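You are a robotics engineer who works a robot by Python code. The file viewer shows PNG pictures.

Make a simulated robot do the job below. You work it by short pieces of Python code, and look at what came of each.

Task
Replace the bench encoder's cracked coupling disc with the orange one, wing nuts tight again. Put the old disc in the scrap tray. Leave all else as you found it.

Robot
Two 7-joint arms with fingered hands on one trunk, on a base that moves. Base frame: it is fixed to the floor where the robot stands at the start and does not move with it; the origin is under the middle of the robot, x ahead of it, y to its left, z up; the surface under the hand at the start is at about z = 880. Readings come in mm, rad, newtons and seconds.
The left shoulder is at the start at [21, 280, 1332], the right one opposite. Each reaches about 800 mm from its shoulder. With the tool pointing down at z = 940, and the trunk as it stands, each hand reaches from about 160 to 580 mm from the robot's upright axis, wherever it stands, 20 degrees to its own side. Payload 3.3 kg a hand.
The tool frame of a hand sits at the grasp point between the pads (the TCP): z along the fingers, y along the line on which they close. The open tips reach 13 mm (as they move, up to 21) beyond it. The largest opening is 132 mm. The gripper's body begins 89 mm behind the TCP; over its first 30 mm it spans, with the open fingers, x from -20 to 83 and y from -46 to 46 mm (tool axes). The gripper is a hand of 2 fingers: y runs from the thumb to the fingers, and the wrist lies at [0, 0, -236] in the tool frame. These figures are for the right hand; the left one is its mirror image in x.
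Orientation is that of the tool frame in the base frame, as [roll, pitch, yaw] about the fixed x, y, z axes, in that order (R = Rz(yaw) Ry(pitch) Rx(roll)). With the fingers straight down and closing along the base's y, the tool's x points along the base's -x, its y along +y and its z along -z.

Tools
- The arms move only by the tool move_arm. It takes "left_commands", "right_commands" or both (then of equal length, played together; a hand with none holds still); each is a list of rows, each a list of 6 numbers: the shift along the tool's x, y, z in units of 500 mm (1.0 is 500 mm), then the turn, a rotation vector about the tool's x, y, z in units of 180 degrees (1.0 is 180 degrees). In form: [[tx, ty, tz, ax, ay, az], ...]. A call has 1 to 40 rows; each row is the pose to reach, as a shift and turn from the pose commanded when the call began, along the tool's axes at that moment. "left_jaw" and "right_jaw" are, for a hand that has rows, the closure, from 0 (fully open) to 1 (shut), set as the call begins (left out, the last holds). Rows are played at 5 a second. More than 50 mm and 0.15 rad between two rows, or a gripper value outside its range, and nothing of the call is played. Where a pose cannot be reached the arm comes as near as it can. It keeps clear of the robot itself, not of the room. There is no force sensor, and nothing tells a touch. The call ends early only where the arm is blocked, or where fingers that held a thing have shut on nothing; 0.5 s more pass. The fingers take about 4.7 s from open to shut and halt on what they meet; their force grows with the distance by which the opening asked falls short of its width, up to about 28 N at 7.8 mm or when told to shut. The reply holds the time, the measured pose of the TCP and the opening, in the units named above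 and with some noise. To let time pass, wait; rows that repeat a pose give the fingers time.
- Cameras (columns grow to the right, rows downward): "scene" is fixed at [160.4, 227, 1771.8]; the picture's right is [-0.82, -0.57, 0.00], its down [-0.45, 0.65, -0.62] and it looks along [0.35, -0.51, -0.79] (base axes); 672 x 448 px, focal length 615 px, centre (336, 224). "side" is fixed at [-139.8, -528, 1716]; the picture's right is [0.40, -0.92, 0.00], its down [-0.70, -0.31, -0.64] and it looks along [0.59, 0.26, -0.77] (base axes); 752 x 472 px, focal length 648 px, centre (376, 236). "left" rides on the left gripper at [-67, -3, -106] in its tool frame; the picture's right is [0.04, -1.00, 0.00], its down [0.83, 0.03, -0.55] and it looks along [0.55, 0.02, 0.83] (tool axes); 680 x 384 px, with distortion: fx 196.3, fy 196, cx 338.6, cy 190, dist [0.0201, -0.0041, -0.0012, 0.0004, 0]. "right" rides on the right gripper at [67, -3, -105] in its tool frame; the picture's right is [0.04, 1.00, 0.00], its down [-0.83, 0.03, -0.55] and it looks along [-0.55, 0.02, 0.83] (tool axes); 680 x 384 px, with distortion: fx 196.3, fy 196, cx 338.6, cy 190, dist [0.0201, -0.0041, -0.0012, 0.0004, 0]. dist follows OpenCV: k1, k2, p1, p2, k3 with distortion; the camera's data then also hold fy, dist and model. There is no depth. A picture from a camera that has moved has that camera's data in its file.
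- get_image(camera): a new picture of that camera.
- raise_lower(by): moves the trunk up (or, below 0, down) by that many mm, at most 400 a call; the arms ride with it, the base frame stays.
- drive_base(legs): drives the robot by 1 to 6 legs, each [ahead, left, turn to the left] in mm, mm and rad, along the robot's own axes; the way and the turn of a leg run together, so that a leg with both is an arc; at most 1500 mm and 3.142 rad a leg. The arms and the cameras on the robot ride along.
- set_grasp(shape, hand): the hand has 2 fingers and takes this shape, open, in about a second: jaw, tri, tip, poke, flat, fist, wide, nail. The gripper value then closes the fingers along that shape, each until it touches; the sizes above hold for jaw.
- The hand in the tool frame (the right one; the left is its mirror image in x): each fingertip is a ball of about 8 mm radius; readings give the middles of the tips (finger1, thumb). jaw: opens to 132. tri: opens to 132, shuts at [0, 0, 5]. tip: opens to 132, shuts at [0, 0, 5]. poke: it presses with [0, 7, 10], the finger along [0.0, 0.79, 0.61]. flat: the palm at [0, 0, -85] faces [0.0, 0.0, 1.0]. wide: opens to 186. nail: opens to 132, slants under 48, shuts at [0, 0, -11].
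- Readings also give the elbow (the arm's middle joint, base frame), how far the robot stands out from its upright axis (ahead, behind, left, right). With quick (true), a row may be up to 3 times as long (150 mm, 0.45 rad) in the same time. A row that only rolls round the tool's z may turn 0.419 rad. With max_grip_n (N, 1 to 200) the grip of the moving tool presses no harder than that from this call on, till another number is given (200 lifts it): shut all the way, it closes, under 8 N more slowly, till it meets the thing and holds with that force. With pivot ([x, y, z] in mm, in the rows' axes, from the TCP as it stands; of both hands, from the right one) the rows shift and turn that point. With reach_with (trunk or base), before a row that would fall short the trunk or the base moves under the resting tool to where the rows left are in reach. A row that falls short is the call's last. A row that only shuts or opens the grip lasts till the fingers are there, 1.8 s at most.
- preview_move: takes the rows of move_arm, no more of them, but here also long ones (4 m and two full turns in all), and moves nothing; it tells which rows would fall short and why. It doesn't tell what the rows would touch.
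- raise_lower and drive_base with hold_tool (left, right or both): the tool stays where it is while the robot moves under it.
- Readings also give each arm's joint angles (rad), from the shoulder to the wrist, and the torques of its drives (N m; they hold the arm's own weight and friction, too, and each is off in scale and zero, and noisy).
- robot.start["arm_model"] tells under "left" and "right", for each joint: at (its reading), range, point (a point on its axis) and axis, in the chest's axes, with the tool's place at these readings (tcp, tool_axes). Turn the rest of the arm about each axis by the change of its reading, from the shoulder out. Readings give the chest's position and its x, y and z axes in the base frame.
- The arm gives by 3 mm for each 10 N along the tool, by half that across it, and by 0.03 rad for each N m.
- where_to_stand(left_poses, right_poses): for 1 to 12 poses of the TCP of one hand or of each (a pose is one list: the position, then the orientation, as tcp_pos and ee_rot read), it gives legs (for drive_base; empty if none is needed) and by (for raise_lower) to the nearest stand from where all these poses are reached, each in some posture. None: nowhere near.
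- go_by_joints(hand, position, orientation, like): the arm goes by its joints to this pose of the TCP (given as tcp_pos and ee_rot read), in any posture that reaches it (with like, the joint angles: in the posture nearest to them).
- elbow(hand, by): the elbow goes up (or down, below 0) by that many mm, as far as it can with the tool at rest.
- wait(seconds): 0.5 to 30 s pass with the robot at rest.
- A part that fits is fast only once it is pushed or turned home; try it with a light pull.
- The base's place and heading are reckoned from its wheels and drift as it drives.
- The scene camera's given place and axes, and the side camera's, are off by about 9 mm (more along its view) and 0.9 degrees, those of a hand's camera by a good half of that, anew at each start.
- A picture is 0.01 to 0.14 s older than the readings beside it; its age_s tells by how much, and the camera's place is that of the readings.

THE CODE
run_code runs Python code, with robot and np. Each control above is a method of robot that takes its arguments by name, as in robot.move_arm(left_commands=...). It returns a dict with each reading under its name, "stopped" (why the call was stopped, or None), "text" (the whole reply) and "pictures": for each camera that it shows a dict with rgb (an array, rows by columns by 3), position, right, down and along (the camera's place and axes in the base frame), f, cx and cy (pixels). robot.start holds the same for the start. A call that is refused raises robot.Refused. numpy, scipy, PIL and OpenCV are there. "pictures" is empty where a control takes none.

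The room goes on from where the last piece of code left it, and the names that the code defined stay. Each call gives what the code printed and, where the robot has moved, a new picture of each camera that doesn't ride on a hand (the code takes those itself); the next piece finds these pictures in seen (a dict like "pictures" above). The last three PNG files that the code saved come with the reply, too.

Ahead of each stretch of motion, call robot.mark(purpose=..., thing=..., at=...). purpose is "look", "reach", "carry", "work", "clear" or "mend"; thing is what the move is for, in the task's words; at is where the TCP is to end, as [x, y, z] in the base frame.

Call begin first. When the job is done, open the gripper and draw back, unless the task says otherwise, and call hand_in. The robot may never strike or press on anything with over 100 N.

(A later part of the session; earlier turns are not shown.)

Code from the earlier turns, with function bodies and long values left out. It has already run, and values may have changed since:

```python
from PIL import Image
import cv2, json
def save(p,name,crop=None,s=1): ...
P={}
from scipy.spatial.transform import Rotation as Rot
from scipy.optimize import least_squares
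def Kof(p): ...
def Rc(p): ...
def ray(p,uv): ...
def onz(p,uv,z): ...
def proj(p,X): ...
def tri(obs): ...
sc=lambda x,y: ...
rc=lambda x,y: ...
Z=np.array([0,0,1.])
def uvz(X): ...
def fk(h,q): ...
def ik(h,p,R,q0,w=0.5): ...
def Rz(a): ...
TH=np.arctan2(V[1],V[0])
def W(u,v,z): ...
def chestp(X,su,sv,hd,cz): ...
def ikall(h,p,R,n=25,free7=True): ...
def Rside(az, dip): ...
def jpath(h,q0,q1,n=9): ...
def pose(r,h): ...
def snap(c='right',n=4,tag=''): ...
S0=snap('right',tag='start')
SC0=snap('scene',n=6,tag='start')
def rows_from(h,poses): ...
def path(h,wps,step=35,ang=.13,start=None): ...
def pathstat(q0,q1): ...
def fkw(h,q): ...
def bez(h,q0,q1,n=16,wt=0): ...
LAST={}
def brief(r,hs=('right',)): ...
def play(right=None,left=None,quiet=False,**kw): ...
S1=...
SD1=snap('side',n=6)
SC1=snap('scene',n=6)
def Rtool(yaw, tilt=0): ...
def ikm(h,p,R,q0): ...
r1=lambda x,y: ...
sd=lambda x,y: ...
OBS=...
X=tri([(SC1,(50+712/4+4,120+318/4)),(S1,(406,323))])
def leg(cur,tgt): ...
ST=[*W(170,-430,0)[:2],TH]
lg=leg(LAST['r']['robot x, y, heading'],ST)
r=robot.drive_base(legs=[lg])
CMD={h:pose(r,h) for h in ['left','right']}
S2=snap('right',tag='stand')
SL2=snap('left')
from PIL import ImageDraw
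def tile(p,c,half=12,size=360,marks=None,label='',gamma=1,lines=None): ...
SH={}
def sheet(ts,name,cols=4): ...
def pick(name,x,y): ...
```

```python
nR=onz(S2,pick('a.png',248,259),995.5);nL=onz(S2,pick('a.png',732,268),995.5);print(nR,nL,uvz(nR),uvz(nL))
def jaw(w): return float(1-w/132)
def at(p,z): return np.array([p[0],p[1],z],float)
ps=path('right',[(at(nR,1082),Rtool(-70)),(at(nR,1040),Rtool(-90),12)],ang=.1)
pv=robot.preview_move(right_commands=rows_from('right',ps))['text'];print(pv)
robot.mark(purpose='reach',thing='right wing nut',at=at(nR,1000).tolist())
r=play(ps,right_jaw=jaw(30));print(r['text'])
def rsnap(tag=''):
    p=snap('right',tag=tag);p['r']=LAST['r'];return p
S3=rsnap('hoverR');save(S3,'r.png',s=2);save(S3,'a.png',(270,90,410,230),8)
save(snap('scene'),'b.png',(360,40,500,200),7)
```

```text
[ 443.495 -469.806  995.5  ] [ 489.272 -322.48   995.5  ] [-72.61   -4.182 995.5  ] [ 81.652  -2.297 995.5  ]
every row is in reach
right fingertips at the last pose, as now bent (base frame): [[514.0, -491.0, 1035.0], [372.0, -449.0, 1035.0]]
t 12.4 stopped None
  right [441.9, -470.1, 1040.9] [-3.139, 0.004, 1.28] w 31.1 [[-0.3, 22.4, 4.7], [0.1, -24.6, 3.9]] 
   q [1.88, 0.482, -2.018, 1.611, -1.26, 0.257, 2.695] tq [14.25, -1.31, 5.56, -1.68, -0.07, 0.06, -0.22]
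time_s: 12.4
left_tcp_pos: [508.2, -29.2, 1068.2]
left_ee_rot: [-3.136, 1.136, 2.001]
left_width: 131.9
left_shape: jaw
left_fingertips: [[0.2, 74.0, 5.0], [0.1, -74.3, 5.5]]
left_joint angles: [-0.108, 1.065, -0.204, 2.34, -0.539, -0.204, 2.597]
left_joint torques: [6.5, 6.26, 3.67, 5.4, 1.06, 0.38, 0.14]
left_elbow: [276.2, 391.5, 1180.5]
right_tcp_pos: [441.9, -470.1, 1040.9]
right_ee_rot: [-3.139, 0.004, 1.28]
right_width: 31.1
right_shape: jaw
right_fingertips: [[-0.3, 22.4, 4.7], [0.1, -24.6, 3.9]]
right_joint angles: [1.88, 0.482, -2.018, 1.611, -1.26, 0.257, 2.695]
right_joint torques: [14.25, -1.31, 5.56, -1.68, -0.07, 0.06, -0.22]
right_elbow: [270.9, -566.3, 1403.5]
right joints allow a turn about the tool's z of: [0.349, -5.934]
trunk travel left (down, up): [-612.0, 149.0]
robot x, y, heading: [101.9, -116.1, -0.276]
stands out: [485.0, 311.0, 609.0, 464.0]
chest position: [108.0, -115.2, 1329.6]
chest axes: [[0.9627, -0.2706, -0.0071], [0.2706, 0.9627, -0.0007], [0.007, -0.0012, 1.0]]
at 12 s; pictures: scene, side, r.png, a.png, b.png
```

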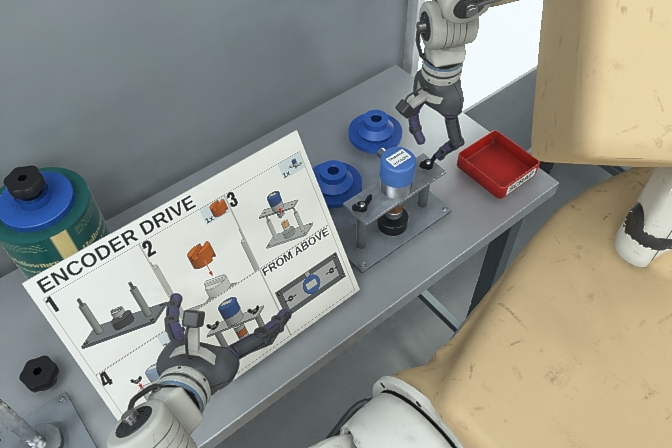

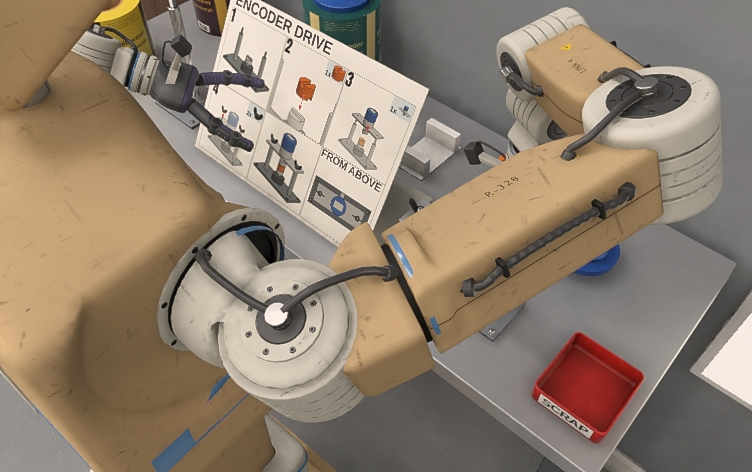

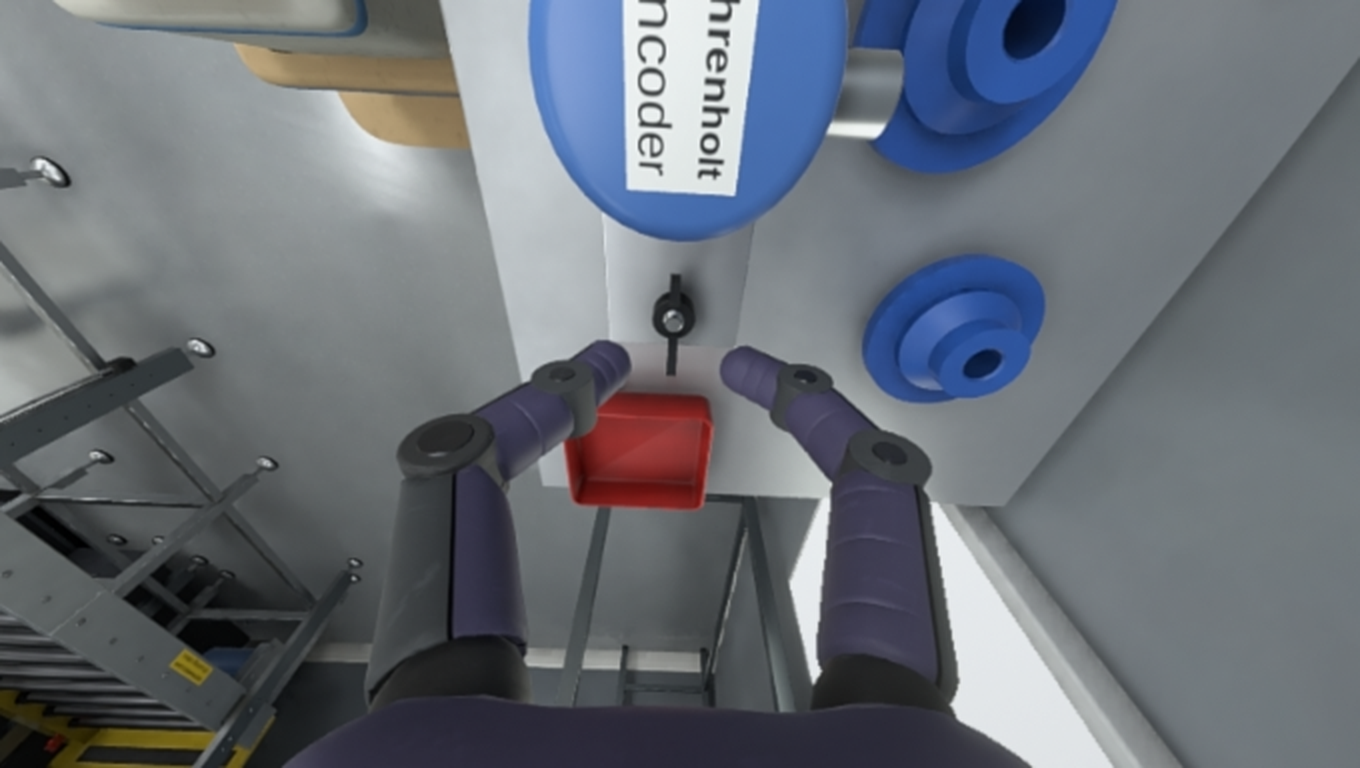

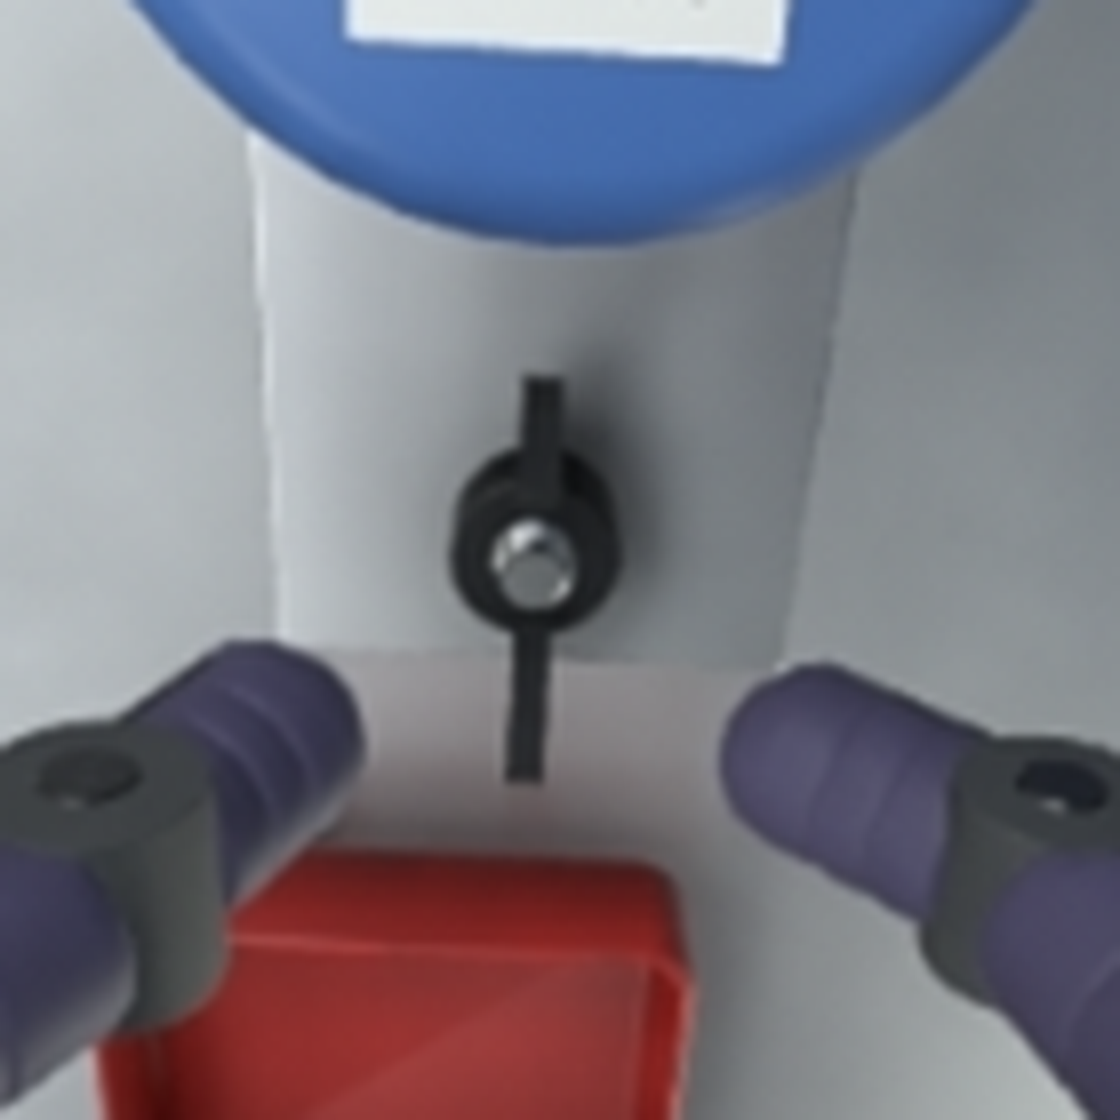

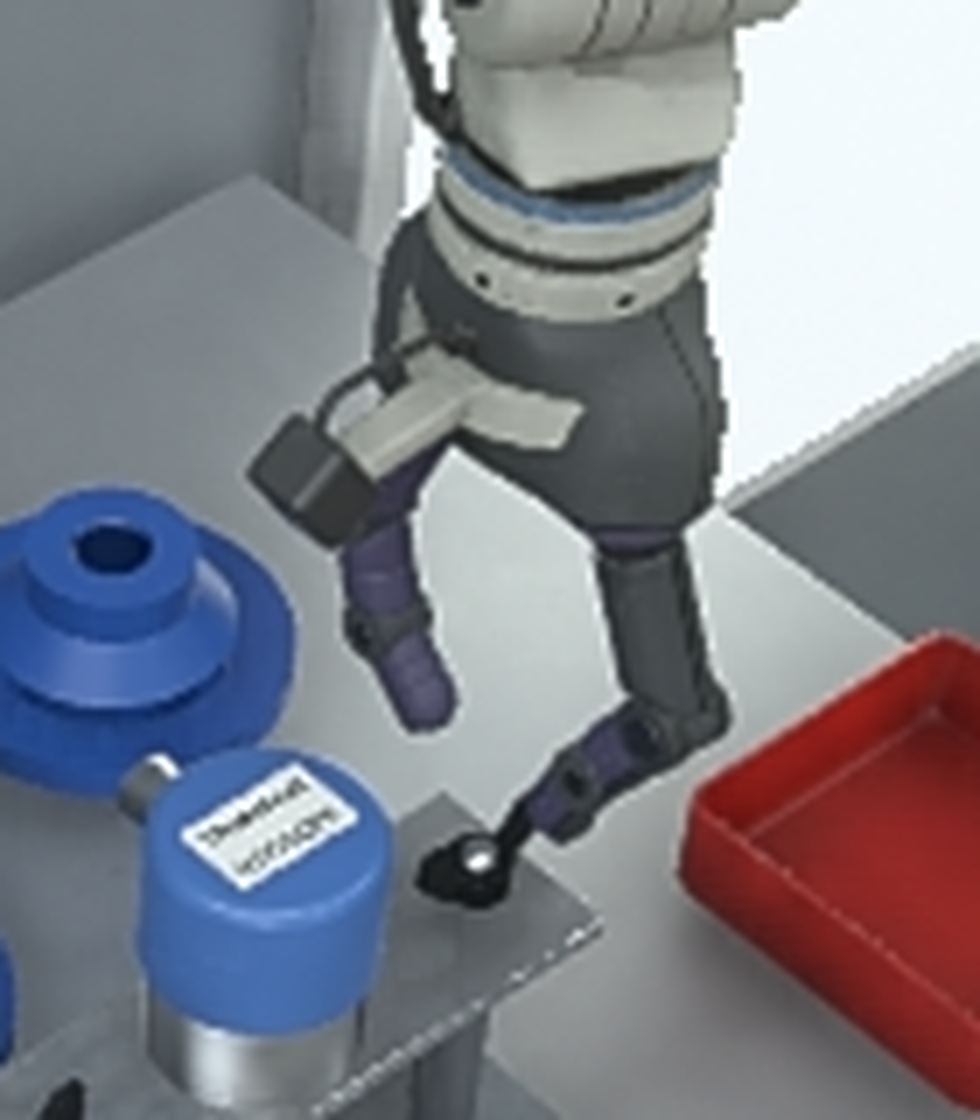

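```python
def toolcam(p,h='right',r=None):
    t,R=pose(r or p['r'],h);q=dict(p);q['position']=R.T@(p['position']-t)
    for k in ['right','down','along']: q[k]=R.T@p[k]
    return q
S0['r']=robot.start
T3=toolcam(S3);print(T3['position'],Rc(T3))
def onx(p,uv,x): o,v=ray(p,uv);return o+v*(x-o[0])/v[0]
for n,uv,x in [('pipT',(222.5,218),12),('outT',(199,222),11),('dipT',(280.5,186.5),10),('pipF',(444.5,227),11),('outF',(465.5,232),10),('dipF',(402.5,188),9),('mcpT',(184,345),5),('mcpF',(478,335),5)]: print(n,onx(T3,uv,x))
print('tips pred',proj(T3,S3['r']['right_fingertips']),'obs',(270+822/8-.5,90+765/8-.5),(270+262/8-.5,90+742/8-.5))
F={'labFR':W(-15,-11,1055),'labBR':W(-15,9,1055),'labFL':W(18,-11,1055),'labBL':W(18,9,1055),'pFR':W(-90,-28,985),'pBR':W(-90,22,985),'pFL':W(94,-26,985),'pBL':W(94,24,985),
'studR':W(-74.5,-3,996),'studL':W(76.6,-.6,996),'scFR':W(-100,-38,882),'scFL':W(102,-38,882),'cone1':W(-127,190,930),'cone2':W(27,138,930)}
def fsheet(p,names,name,half=12,size=300,cols=5):
    sheet([tile(p,proj(p,F[n])[0],half,size,label=n,gamma=.8) for n in names],name,cols)
fsheet(S2,['labFR','labBR','labFL','pFR','pBR','pFL','pBL','studR','studL','scFR','scFL','cone1','cone2'],'a.png')
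sheet([tile(S3,proj(S3,F[n])[0],14,300,label=n,gamma=.8) for n in ['labFR','labBR','pFR','pBR','studR','cone1']]+[tile(S3,(516,12),25,300)]+[tile(S1,proj(S1,F[n])[0],12,300,label=n,gamma=.8) for n in ['labFR','labBR','pFR','pBR','pFL','pBL','studR','studL','scFR','scFL','cone1','cone2']],'b.png',5)
fsheet(S0,['labFR','labBR','labFL','labBL','pFR','pFL','studR','studL','scFR','scFL','cone1'],'c.png')
```

```text
[  65.415   -3.168 -104.655] [[ 0.042 -0.833 -0.551]
 [ 0.999  0.036  0.021]
 [ 0.002 -0.552  0.834]]
pipT [ 12.    -46.311 -46.667]
outT [ 11.    -54.639 -48.229]
dipT [ 10.    -30.896 -19.535]
pipF [ 11.     41.588 -46.578]
outF [ 10.     49.683 -47.969]
dipF [  9.     33.643 -15.078]
mcpT [  5.    -38.693 -84.967]
mcpF [  5.     36.73  -81.514]
tips pred [[373.956 182.88 ]
 [301.345 180.286]] obs (372.25, 185.125) (302.25, 182.25)
at 12 s; pictures: a.png, b.png, c.png
```

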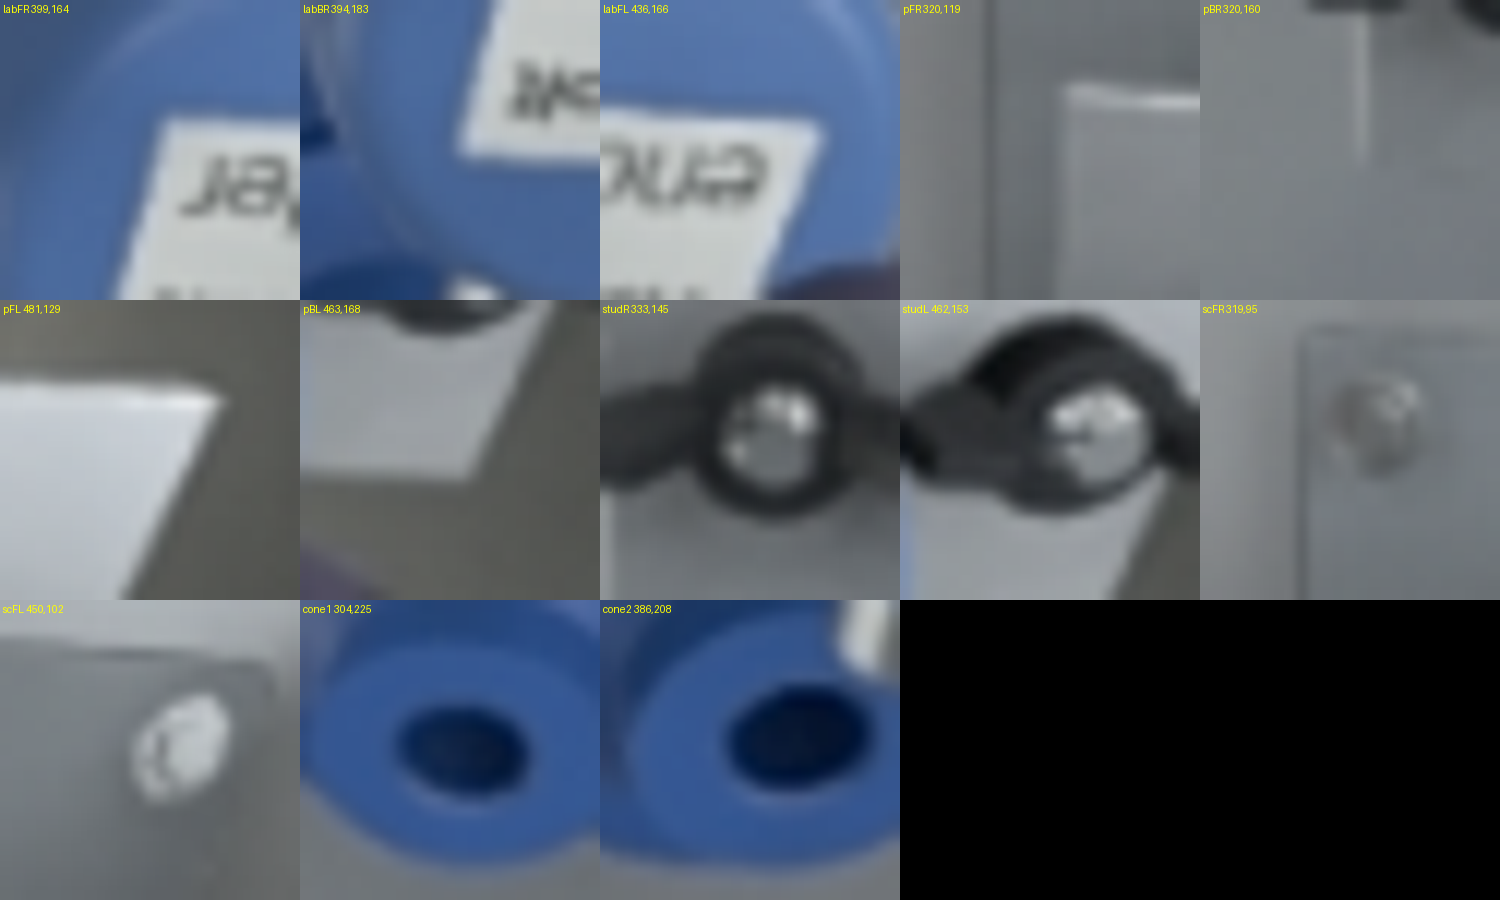

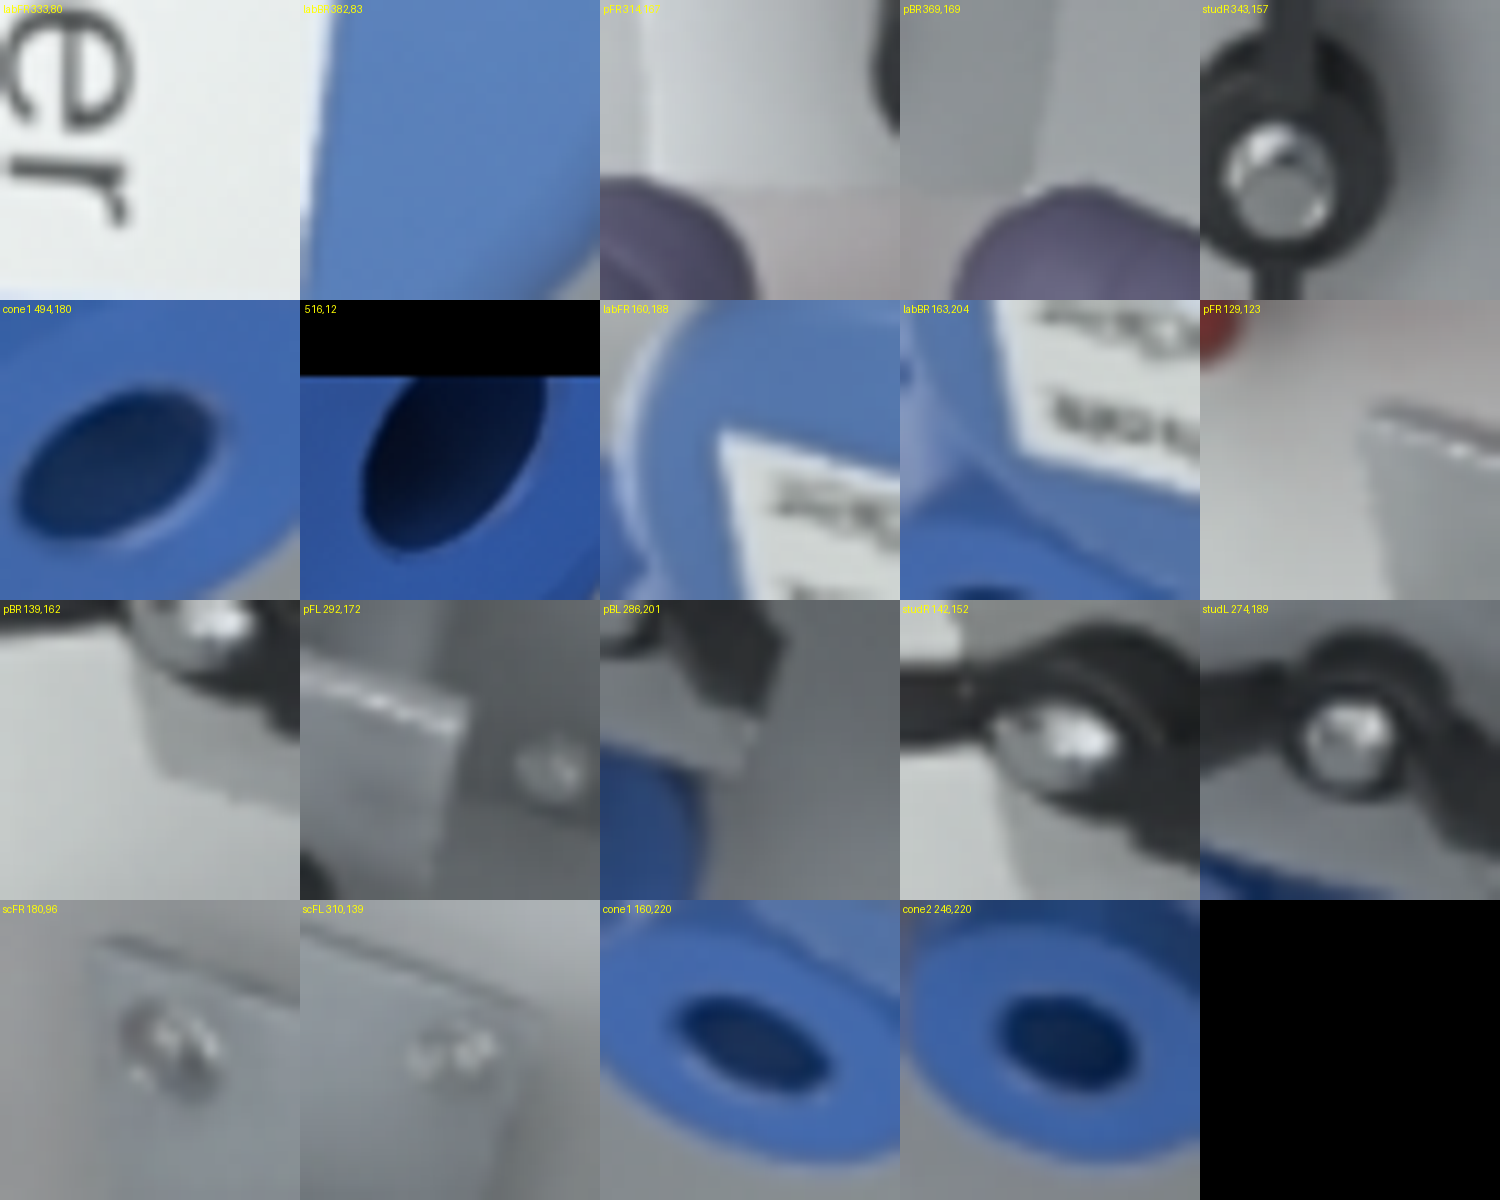

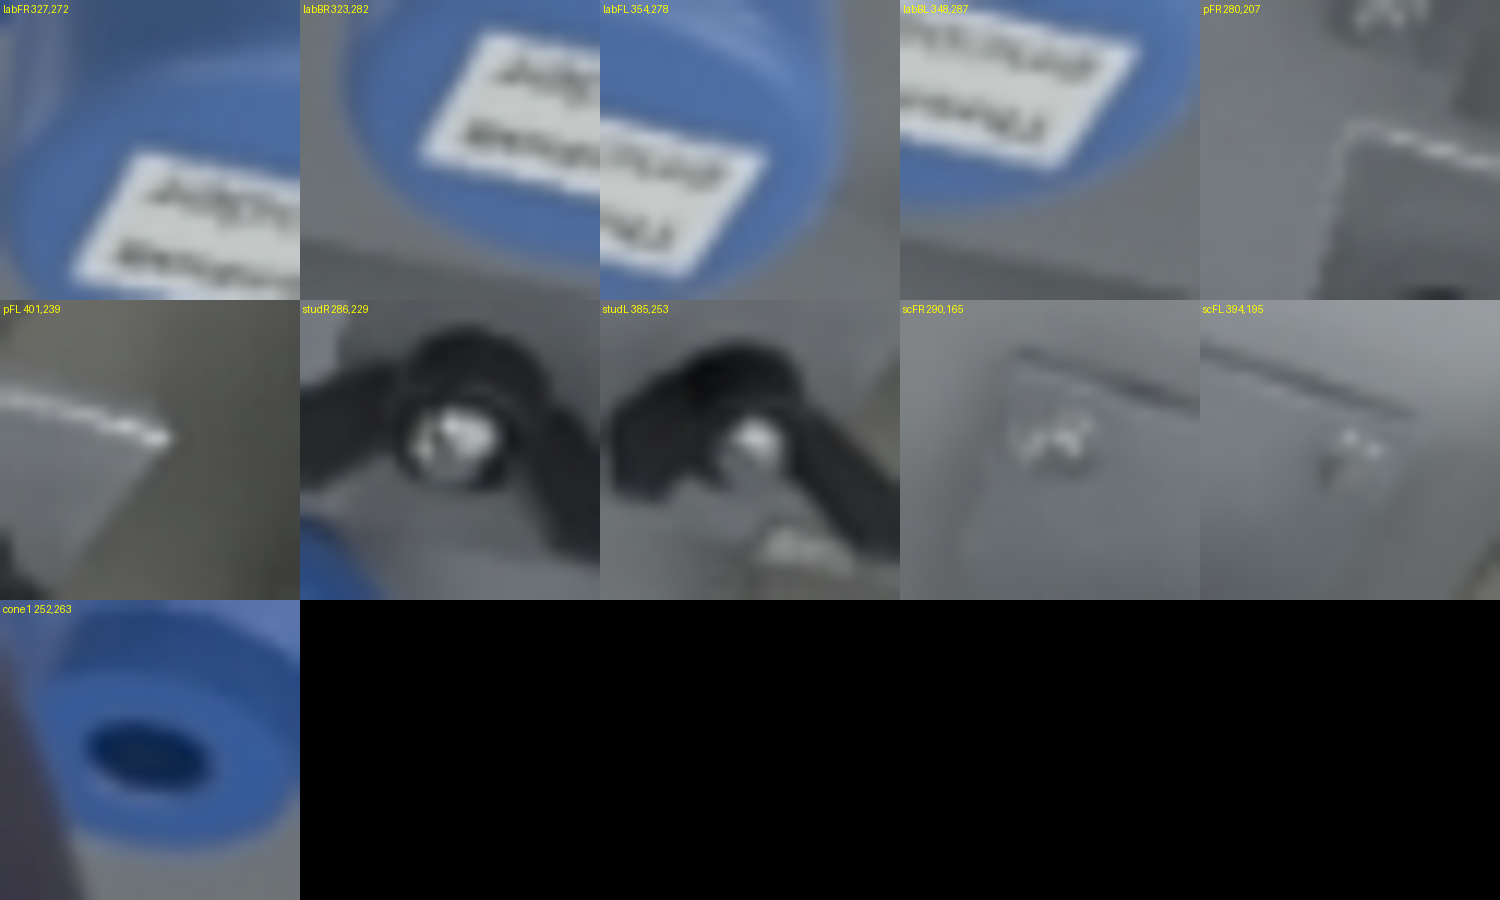

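```python
A=lambda x,y:pick('a.png',x,y);B=lambda x,y:pick('b.png',x,y);Cc=lambda x,y:pick('c.png',x,y)
S2['obs']=dict(labFR=A(163,118),labBR=A(456,155),labFL=A(827,123),pFR=A(1062,93),pBR=A(1359,165),pFL=A(223,400),pBL=A(469,481),studR=A(776,457),studL=A(1115,453),scFR=A(1378,427),scFL=A(183,748),cone1=A(463,753),cone2=A(799,740))
z8=lambda x,y:(270+x/8-.5,90+y/8-.5)
S3['obs']=dict(labFR=z8(346,39),labBR=z8(783,65),pFR=B(650,183),pBR=B(1033,197),studR=B(1279,203),cone1=B(118,466))
S1['obs']=dict(labFR=B(717,428),labBR=B(1017,452),pFR=B(1361,421),pBR=B(160,775),pFL=B(461,732),pBL=B(739,778),studR=B(1035,757),studL=B(1343,757),scFR=B(172,1050),scFL=B(455,1058),cone1=B(752,1046),cone2=B(1067,1045))
S0['obs']=dict(labFR=Cc(135,150),labBR=Cc(415,161),labFL=Cc(770,151),labBL=Cc(1060,173),pFR=Cc(1348,125),pFL=Cc(174,439),studR=Cc(450,462),studL=Cc(751,466),scFR=Cc(1055,437),scFL=Cc(1360,458),cone1=Cc(148,758))
MOUNT={}
for h,p in [('right',S0),('left',P['left'])]:
    q=toolcam(p,h,robot.start);MOUNT[h]=(q['position'],Rot.from_matrix(Rc(q)).as_matrix());print(MOUNT[h])
def tpose(p,h='right'):
    R=Rot.from_matrix(Rc(p)@MOUNT[h][1].T).as_matrix();return p['position']-R@MOUNT[h][0],R
for p in [S1,S2,S3,snap('right',1),snap('right',1)]: t,R=tpose(p);print(t,Rot.from_matrix(R).as_euler('xyz'))
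print(CMD['right'][0],Rot.from_matrix(CMD['right'][1]).as_euler('xyz'))
def mkcam(p,pos,R):
    q=dict(p);q['position']=pos;q['right'],q['down'],q['along']=R.T;return q
rv=lambda v:cv2.Rodrigues(np.array(v,float))[0]
def corr(p,m,d=np.zeros(6),h='right',tp=None):
    t,R=tp or tpose(p,h);t=t+d[:3];R=rv(d[3:])@R
    return mkcam(p,t+R@(MOUNT[h][0]+m[:3]),R@rv(m[3:])@MOUNT[h][1])
G0=dict(x=468,y=-400,a=TH,lu=17,lv=10,lz=1055,pu=92,pv=25,pz=985,su=75,sz=998,cu=101,cv=36,cz=885,c1u=-127,c1v=190,c2u=27,c2v=138,kz=930)
def FW(g,u,v,z): return np.array([g['x'],g['y'],0])+Rz(g['a'])@np.array([v,u,z],float)
def feats(g):
    o={}
    for n,su in (('R',-1),('L',1)):
        for m,sv in (('F',-1),('B',1)):
            o['lab'+m+n]=FW(g,su*g['lu'],sv*g['lv'],g['lz']);o['p'+m+n]=FW(g,su*g['pu'],sv*g['pv'],g['pz']);o['sc'+m+n]=FW(g,su*g['cu'],sv*g['cv'],g['cz'])
        o['stud'+n]=FW(g,su*g['su'],0,g['sz'])
    o['cone1']=FW(g,g['c1u'],g['c1v'],g['kz']);o['cone2']=FW(g,g['c2u'],g['c2v'],g['kz']);return o
def bundle(pics,verbose=True):
    ks=list(G0);n=len(ks)
    def unpack(x): return dict(zip(ks,x[:n])),x[n:n+6],x[n+6:n+9],x[n+9:].reshape(-1,6)
    def res(x,show=False):
        g,m,b,ds=unpack(x);out=[m/np.r_[[3]*3,[.008]*3],b/[8,8,.02],(ds/np.r_[[.5]*3,[.002]*3]).ravel()]
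        for p,d in zip(pics,ds):
            g2=dict(g)
            if p is S0 or p is S1: g2['x']+=b[0];g2['y']+=b[1];g2['a']+=b[2]
            f=feats(g2);e=proj(corr(p,m,d),[f[k] for k in p['obs']])-np.array(list(p['obs'].values()));out.append(e.ravel()/.3)
            if show: print(p['tag'],'rms',e.std().round(2),'max',np.abs(e).max().round(2),d)
        return np.concatenate(out)
    x0=np.r_[[G0[k] for k in ks],np.zeros(9+6*len(pics))]
    s=least_squares(res,x0,x_scale='jac',loss='soft_l1');g,m,b,ds=unpack(s.x);sg=np.sqrt(np.diag(np.linalg.inv(s.jac.T@s.jac)))
    if verbose: res(s.x,True);print({k:(round(float(g[k]),3),round(float(e),2)) for k,e in zip(ks,sg)});print('mount',m,sg[n:n+6],'base',b)
    return g,m
G,M=bundle([S0,S1,S2,S3])
I3=(np.zeros(3),np.eye(3));print('tips',proj(corr(S3,M,tp=I3),S3['r']['right_fingertips']))
```

```text
(array([  67.916,   -3.093, -104.602]), array([[ 0.038, -0.832, -0.554],
       [ 0.999,  0.032,  0.021],
       [ 0.001, -0.555,  0.832]]))
(array([ -63.39 ,   -2.699, -106.129]), array([[ 0.04 ,  0.832,  0.553],
       [-0.999,  0.033,  0.023],
       [ 0.001, -0.553,  0.833]]))
[ 411.744 -245.009 1107.18 ] [ 3.141  0.004 -3.141]
[ 431.332 -461.784 1108.895] [3.141 0.003 2.868]
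[ 441.293 -472.144 1040.725] [-3.137  0.001  1.284]
[ 441.293 -472.144 1040.725] [-3.137  0.001  1.284]
[ 441.293 -472.144 1040.725] [-3.137  0.001  1.284]
[ 443.495 -469.806 1040.   ] [3.142 0.    1.282]
start rms 0.28 max 0.61 [ 0.074 -0.022 -0.142 -0.    -0.001 -0.   ]
ready rms 0.3 max 0.99 [-0.08   0.035  0.898 -0.     0.001 -0.   ]
stand rms 0.22 max 0.72 [-0.047 -0.025 -0.738 -0.001  0.001  0.   ]
hoverR rms 0.24 max 0.6 [ 0.052  0.012  0.116 -0.002 -0.001 -0.   ]
{'x': (461.901, 0.66), 'y': (-397.191, 0.66), 'a': (-0.303, 0.01), 'lu': (18.451, 0.15), 'lv': (11.214, 0.12), 'lz': (1057.142, 3.1), 'pu': (92.6, 0.44), 'pv': (28.892, 0.2), 'pz': (985.877, 3.2), 'su': (75.716, 0.39), 'sz': (999.865, 3.18), 'cu': (101.256, 0.6), 'cv': (35.528, 0.49), 'cz': (882.066, 3.49), 'c1u': (-124.941, 0.88), 'c1v': (191.91, 1.57), 'c2u': (29.643, 0.5), 'c2v': (135.847, 1.26), 'kz': (934.561, 3.57)}
mount [ 4.244  0.872 -0.025  0.007 -0.003  0.004] [0.721 0.654 3.    0.002 0.002 0.005] base [ 1.341 -3.897 -0.002]
tips [[372.855 190.134]
 [302.273 187.977]]
at 12 s; pictures: none, as the robot has not moved
```

```python
rs=[];
for i in range(8):
    r=robot.wait(seconds=.5);p=robot.get_image(camera='right')['pictures']['right'];rs.append((r,p))
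    a,b,_=fk('right',r['right_joint angles']);ch=np.array(r['chest position']);ca=np.array(r['chest axes']).T
    print(r['time_s'],r['right_tcp_pos'],r['right_ee_rot'],tpose(p)[0].round(1),Rot.from_matrix(tpose(p)[1]).as_euler('xyz'),(ch+ca@a).round(1),r['right_fingertips'],r['right_joint torques'])
print(np.std(rs[0][1]['rgb'].astype(float)-rs[1][1]['rgb']))
```

```text
12.9 [441.8, -470.0, 1040.8] [-3.139, 0.004, 1.28] [ 441.1 -472.1 1040.6] [-3.137  0.001  1.284] [ 439.  -467.4 1043.4] [[-0.3, 22.4, 4.7], [0.1, -24.6, 3.9]] [14.88, -0.84, 5.5, -1.61, -0.08, 0.05, -0.18]
13.4 [441.8, -470.0, 1040.9] [-3.139, 0.004, 1.28] [ 441.1 -472.1 1040.6] [-3.137  0.001  1.284] [ 439.  -467.4 1043.4] [[-0.3, 22.4, 4.7], [0.1, -24.6, 3.9]] [14.75, -0.91, 5.77, -1.64, -0.06, 0.01, -0.23]
13.9 [441.8, -470.0, 1040.9] [-3.139, 0.004, 1.28] [ 441.1 -472.1 1040.6] [-3.137  0.001  1.284] [ 439.  -467.4 1043.4] [[-0.3, 22.4, 4.7], [0.1, -24.6, 3.9]] [14.66, -0.91, 5.46, -1.65, -0.08, 0.06, -0.24]
14.4 [441.8, -470.0, 1040.9] [-3.139, 0.004, 1.28] [ 441.1 -472.1 1040.6] [-3.137  0.001  1.284] [ 439.  -467.4 1043.4] [[-0.3, 22.4, 4.7], [0.1, -24.6, 3.9]] [14.65, -0.82, 5.67, -1.46, -0.08, 0.04, -0.23]
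15.0 [441.8, -470.0, 1040.9] [-3.139, 0.004, 1.28] [ 441.1 -472.1 1040.6] [-3.137  0.001  1.284] [ 439.  -467.4 1043.4] [[-0.3, 22.4, 4.7], [0.1, -24.6, 3.9]] [14.56, -0.89, 5.63, -1.54, -0.07, 0.03, -0.19]
15.5 [441.8, -470.0, 1040.9] [-3.139, 0.004, 1.28] [ 441.1 -472.1 1040.6] [-3.137  0.001  1.284] [ 439.  -467.4 1043.4] [[-0.3, 22.4, 4.7], [0.1, -24.6, 3.9]] [14.73, -0.68, 5.49, -1.46, -0.1, 0.03, -0.21]
16.0 [441.8, -470.0, 1040.9] [-3.139, 0.004, 1.28] [ 441.1 -472.1 1040.6] [-3.137  0.001  1.284] [ 439.  -467.4 1043.4] [[-0.3, 22.4, 4.7], [0.1, -24.6, 3.9]] [14.92, -0.86, 5.72, -1.43, -0.11, 0.05, -0.22]
16.5 [441.8, -470.0, 1040.9] [-3.139, 0.004, 1.28] [ 441.1 -472.1 1040.6] [-3.137  0.001  1.284] [ 439.  -467.4 1043.4] [[-0.3, 22.4, 4.7], [0.1, -24.6, 3.9]] [14.82, -0.74, 5.62, -1.54, -0.07, 0.03, -0.21]
3.9952427340509096
at 16 s; pictures: scene, side
```

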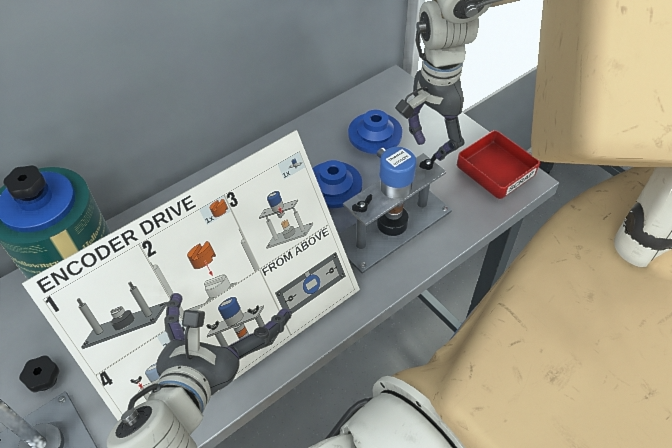

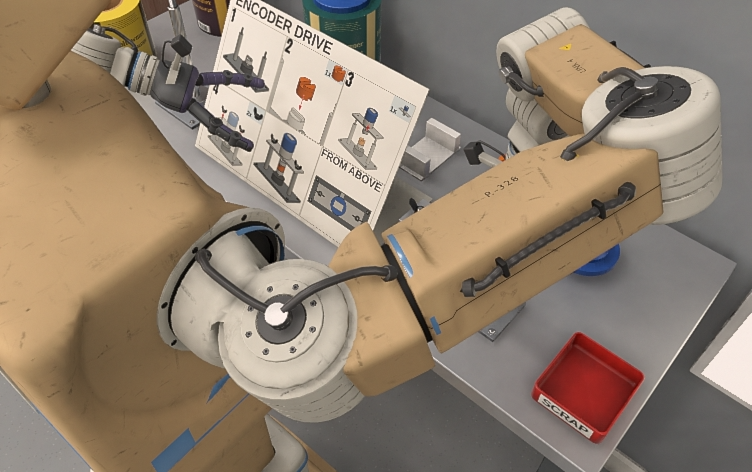

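```python
from scipy.ndimage import map_coordinates,gaussian_filter,gaussian_filter1d
def edges(p,pts,nrm,w=(1/3,1/3,1/3),L=3,sign=1):
    g=p['rgb'].astype(float)@np.array(w);s=np.arange(-L-1,L+1.01,.1)
    Q=pts[:,None,:]+s[None,:,None]*nrm[:,None,:]
    pr=map_coordinates(g,[Q[...,1],Q[...,0]],order=3,mode='nearest');d=gaussian_filter1d(pr,4,axis=1,order=1)*10
    d=np.abs(d) if sign==0 else d*sign
    d[:,:10]=-1e9;d[:,-10:]=-1e9;i=d.argmax(1)
    return pts+s[i][:,None]*nrm,d[np.arange(len(i)),i]
def rays(p,uv):
    n=cv2.undistortPoints(np.array(uv,float)[:,None,:],Kof(p),np.array(p.get('dist',np.zeros(5)),float))[:,0]
    v=np.c_[n,np.ones(len(n))]@Rc(p).T;return v/np.linalg.norm(v,axis=1)[:,None]
BALL=[];ts=[]
for p,c,rad,a0,a1,X in [(S2,(227,181.5),13.8,-130,20,[0,-74.3,5]),(S0,(447,190),13.8,-200,-100,[0,73.9,5]),(S3,(302.2,182.2),12.5,-90,40,[0,-24.2,4.6]),(S3,(372.2,185.1),12.5,-240,-110,[0,22.8,4.8])]:
    a=np.radians(np.linspace(a0,a1,14));n=np.c_[np.cos(a),np.sin(a)]
    e,st=edges(p,np.array(c)+rad*n,n);BALL.append((e,np.array(X,float)));ts.append(tile(p,c,20,350,marks=e))
sheet(ts,'a.png')
def ballres(m,rad=8):
    c=corr(S3,m,tp=I3);return np.concatenate([np.linalg.norm(np.cross(rays(c,e),X-c['position']),axis=1)-rad for e,X in BALL])
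s=least_squares(lambda x:np.r_[ballres(x[:6],x[6])/.5,(x[3:6]-M[3:])/[.003,.003,.005]],np.r_[M,8]);print(s.x,ballres(s.x[:6],s.x[6]).round(1))
def bundle(pics,verbose=True):
    ks=list(G0);n=len(ks)
    def unpack(x): return dict(zip(ks,x[:n])),x[n:n+6],x[n+6:n+9],x[n+9:].reshape(-1,6)
    def res(x,show=False):
        g,m,b,ds=unpack(x);out=[m/np.r_[[3]*3,[.008]*3],b/[8,8,.02],(ds/np.r_[[1]*3,[.003]*3]).ravel(),ballres(m)/1.,[(g['su']-75)/.2]]
        for p,d in zip(pics,ds):
            g2=dict(g)
            if p is S0 or p is S1: g2['x']+=b[0];g2['y']+=b[1];g2['a']+=b[2]
            f=feats(g2);e=proj(corr(p,m,d),[f[k] for k in p['obs']])-np.array(list(p['obs'].values()));out.append(e.ravel()/.3)
            if show: print(p['tag'],'rms',e.std().round(2),'max',np.abs(e).max().round(2),d);p['d']=d
        return np.concatenate(out)
    x0=np.r_[[G0[k] for k in ks],np.zeros(9+6*len(pics))]
    s=least_squares(res,x0,x_scale='jac',loss='soft_l1');g,m,b,ds=unpack(s.x);sg=np.sqrt(np.diag(np.linalg.inv(s.jac.T@s.jac)))
    if verbose: res(s.x,True);print({k:(round(float(g[k]),3),round(float(e),2)) for k,e in zip(ks,sg)});print('mount',m,sg[n:n+6],'base',b)
    return g,m
G,M=bundle([S0,S1,S2,S3]);print(feats(G)['studR'],tpose(S3)[0]+S3['d'][:3])
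```

```text
[ 2.542  1.082 -3.942  0.004 -0.003 -0.004  8.239] [ 0.6  0.3  0.2 -0.1 -0.2 -0.4 -0.4 -0.3 -0.3 -0.1 -0.2 -0.2  0.   0.3  0.4  0.3  0.1  0.2  0.1  0.2  0.3  0.2  0.2  0.1 -0.  -0.1 -0.  -0.2  0.2
  0.2  0.1  0.1  0.2  0.2  0.4  0.4  0.2  0.5  0.6  0.3 -0.9 -0.7 -0.1 -0.3 -0.3 -0.  -0.1 -0.  -0.1 -0.1 -0.2 -0.2 -0.3 -0.1 -0.4 -0.4]
start rms 0.28 max 0.68 [ 0.907  0.273 -0.189 -0.001 -0.001 -0.   ]
ready rms 0.28 max 0.91 [-0.975 -0.258  1.007 -0.     0.001 -0.001]
stand rms 0.22 max 0.7 [-0.076 -1.024 -1.098 -0.003  0.002  0.   ]
hoverR rms 0.2 max 0.33 [ 0.103  0.985  0.221 -0.002 -0.002 -0.001]
{'x': (462.071, 0.84), 'y': (-397.747, 1.22), 'a': (-0.295, 0.0), 'lu': (18.299, 0.14), 'lv': (11.092, 0.12), 'lz': (1062.782, 0.96), 'pu': (91.819, 0.35), 'pv': (28.635, 0.17), 'pz': (992.035, 1.15), 'su': (75.039, 0.19), 'sz': (1005.956, 1.08), 'cu': (100.423, 0.52), 'cv': (35.25, 0.5), 'cz': (889.021, 1.75), 'c1u': (-123.865, 0.79), 'c1v': (190.387, 1.48), 'c2u': (29.443, 0.48), 'c2v': (134.712, 1.21), 'kz': (941.035, 1.91)}
mount [ 2.764  1.349 -4.562  0.006 -0.003 -0.004] [0.489 0.474 0.551 0.002 0.003 0.004] base [ 1.726 -0.874 -0.003]
[ 440.249 -469.544 1005.956] [ 441.396 -471.158 1040.946]
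at 16 s; pictures: a.png
```

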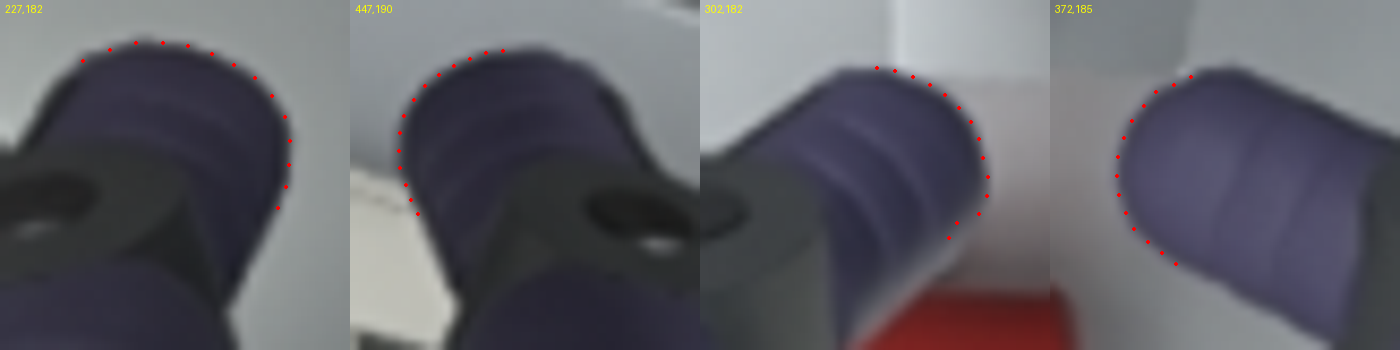

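```python
def hull2(uv): return cv2.convexHull(uv.astype(np.float32))[:,0,:].astype(float)
def sdf_poly(Hh,Q):
    e=np.roll(Hh,-1,0)-Hh;L=np.linalg.norm(e,axis=1);k=L>1e-4;n=np.c_[e[k,1],-e[k,0]]/L[k,None];P0=Hh[k]
    if ((Hh.mean(0)-P0[0])@n[0])>0: n=-n
    return (Q@n.T-(P0*n).sum(1)).max(1)
aa=np.linspace(0,2*np.pi,24,endpoint=False)
def ring(r,z,a=aa): return np.c_[r*np.cos(a),r*np.sin(a),np.full(len(a),z)]
def nutparts(s):
    r0,r1,h,t,ro,z0,z1,z2,ri,rj=s
    w=[(r0-1.5,z0),(ro,z1),(ro,z2),(ri,z2),(rj,h)]
    return [np.r_[ring(r0,0),ring(r1,h)]]+[np.array([(sg*a,y,b) for a,b in w for y in (-t/2,t/2)]) for sg in (1,-1)]
def nutsdf(cam,pos,R,s,Q): return np.min([sdf_poly(hull2(proj(cam,pos+X@R.T)),Q) for X in nutparts(s)],0)
def nutedge(cam,pos,R,s,step=1.2):
    Hs=[hull2(proj(cam,pos+X@R.T)) for X in nutparts(s)];pts=[];nr=[]
    for i,Hh in enumerate(Hs):
        for a,b in zip(Hh,np.roll(Hh,-1,0)):
            L=np.linalg.norm(b-a)
            if L<.3: continue
            n=np.array([b[1]-a[1],a[0]-b[0]])/L
            if (Hh.mean(0)-a)@n>0:n=-n
            k=max(1,int(L/step))
            for j in range(k):
                q=a+(b-a)*(j+.5)/k
                if all(sdf_poly(H2,q[None])[0]>1 for m,H2 in enumerate(Hs) if m!=i): pts.append(q);nr.append(n)
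    return np.array(pts),np.array(nr)
NS=np.array([8.5,8,10,3.6,19.5,1,12,20,13,6.])
views=[(S2,-1),(S2,1),(S3,-1),(S1,-1),(S1,1),(S0,-1),(S0,1)]
def gof(p):
    g=dict(G)
    if p is S0 or p is S1: g['x']+=1.726;g['y']-=.874;g['a']-=.003
    return g
cams=[corr(p,M,p['d']) for p,_ in views];pos=[FW(gof(p),k*75,0,G['pz']) for p,k in views];Rn=Rz(G['a']+np.pi/2)
x=np.r_[NS,0,0,0]
for it in range(4):
    E=[]
    for c,q,(p,k) in zip(cams,pos,views):
        pts,nr=nutedge(c,q+Z*x[10],Rn@Rz(x[11+(k>0)]),x[:10]);e,st=edges(c,pts,nr,L=2.5);E.append(e[st>6])
    f=lambda x:np.concatenate([nutsdf(c,q+Z*x[10],Rn@Rz(x[11+(k>0)]),x[:10],e) for c,q,e,(p,k) in zip(cams,pos,E,views)]+[(x[:10]-NS)*.1])
    s=least_squares(lambda y:f(y-10),x+10,loss='soft_l1',f_scale=.3,diff_step=1e-3);x=s.x-10
print(x,s.fun.std());NS=x[:10]
sheet([tile(c,proj(c,q+8*Z)[0],30,360,lines=[np.r_[Hh,Hh[:1]] for Hh in [hull2(proj(c,q+Z*x[10]+X@Rn.T)) for X in nutparts(NS)]],gamma=.6) for c,q in zip(cams,pos)],'a.png')
```

```text
[ 8.873  8.544  9.58   3.891 19.819 -1.703 10.279 20.459 13.301  5.586  0.892 -0.001 -0.005] 0.2698857838344275
at 16 s; pictures: a.png
```

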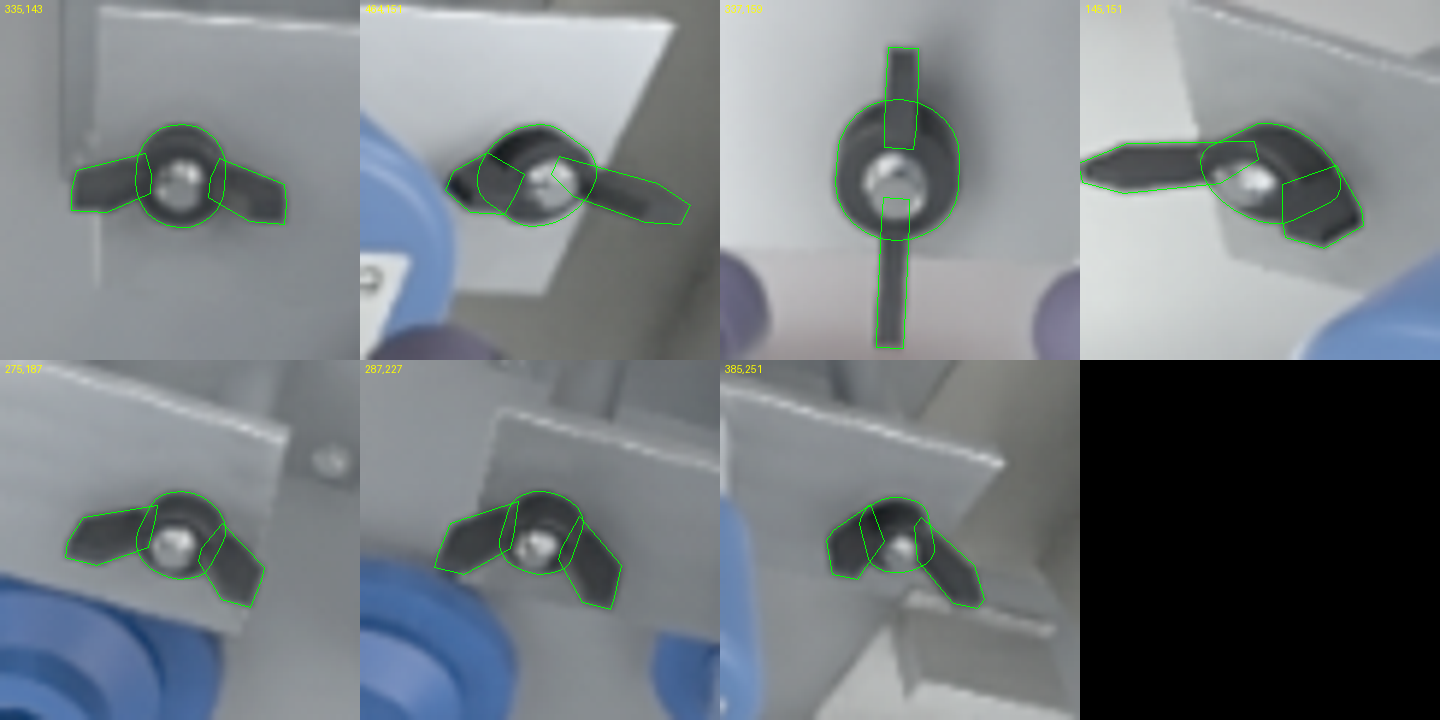

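```python
OFF=CMD['right'][0]-(tpose(S3)[0]+S3['d'][:3]);print(OFF)
GC=dict(G);GC['x']+=OFF[0];GC['y']+=OFF[1]
for k in ['lz','pz','sz','cz','kz']: GC[k]+=OFF[2]
ZN=GC['pz']+.9  # nut base when seated
TH=G['a'];AX={'R':FW(GC,-75,0,ZN),'L':FW(GC,75,0,ZN)}
def rsnap(tag='',n=3):
    p=snap('right',n,tag);p['r']=LAST['r'];p['cmd']=CMD['right'];p['c']=corr(p,M,tp=CMD['right']);return p
def Rnut(phi,tx=0,ty=0): return rv([tx,ty,0])@Rz(TH+np.pi/2+np.radians(phi))
def purple(p):
    a=p['rgb'].astype(float);m=(a[...,2]-a[...,1]>9)&(a[...,0]-a[...,1]>-1)
    return cv2.dilate(cv2.morphologyEx(m.astype(np.uint8),cv2.MORPH_OPEN,np.ones((3,3))),np.ones((7,7)))>0
def nutfit(p,pos,phi,sig=(3,3,3),tilt=1e-4,search=False,L=3):
    c=p['c'];pm=purple(p);x0=np.r_[pos,phi,0,0];x=x0.copy()
    if search:
        u0=proj(c,pos+10*Z)[0].round().astype(int);yy,xx=np.mgrid[u0[1]-45:u0[1]+46:2,u0[0]-45:u0[0]+46:2];Q=np.c_[xx.ravel(),yy.ravel()]
        a=p['rgb'][Q[:,1],Q[:,0]].astype(float);dark=np.clip((62-a.max(1))/15,-1,1);dark[pm[Q[:,1],Q[:,0]]]=0
        sc_=[(dark[nutsdf(c,pos+dz*Z,Rnut(ph),NS,Q)<0].sum(),dz,ph) for dz in (-4,-2,0,2,4,7) for ph in phi+np.arange(-90,90,7.5)]
        _,dz,ph=max(sc_);x[2]+=dz;x[3]=ph
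    for it in range(4):
        pts,nr=nutedge(c,x[:3],Rnut(*x[3:]),NS);e,st=edges(c,pts,nr,L=L if it<2 else 1.5)
        ii=e.round().astype(int);e=e[(st>5)&~pm[ii[:,1],ii[:,0]]]
        def f(y):
            y=x+(y-1)*[1,1,1,1,.02,.02];return np.r_[nutsdf(c,y[:3],Rnut(*y[3:]),NS,e)/.6,(y[:3]-x0[:3])/sig,y[4:]/tilt]
        s=least_squares(f,np.ones(6),loss='soft_l1',diff_step=1e-2);x=x+(s.x-1)*[1,1,1,1,.02,.02]
    t=tile(c,proj(c,x[:3]+10*Z)[0],50,400,lines=[np.r_[Hh,Hh[:1]] for Hh in [hull2(proj(c,x[:3]+X@Rnut(*x[3:]).T)) for X in nutparts(NS)]],gamma=.6,label=p['tag'])
    return x,t,round(float(s.fun[:len(e)].std()*.6),2)
x,t,e=nutfit(rsnap(),AX['R'],0);print(x[:3]-AX['R'],x[3],e)
ZG=13.3 # TCP over the nut's base when pinching the hub
r=play(path('right',[(AX['R']+25*Z,Rtool(-90),10),(AX['R']+ZG*Z,None,6)]))
S4=rsnap('graspR');x,t2,e=nutfit(S4,AX['R'],0);print(x[:3]-AX['R'],x[3],e);sheet([t,t2],'a.png');save(S4,'r.png',s=2)
```

```text
[ 2.098  1.353 -0.946]
[0.116 0.153 0.144] -0.2643699554161857 0.17
t 17.9 stopped None
  right [442.8, -468.3, 1005.1] [-3.142, -0.001, 1.274] w 31.1 [[-0.3, 22.4, 4.7], [0.1, -24.6, 3.9]] 
   q [1.796, 0.48, -2.03, 1.592, -1.206, 0.187, 2.695] tq [14.74, -0.4, 5.88, -1.25, -0.04, -0.05, -0.16]
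[-1.312  0.747 -0.425] -0.16413003290797035 0.21
at 18 s; pictures: scene, side, a.png, r.png
```

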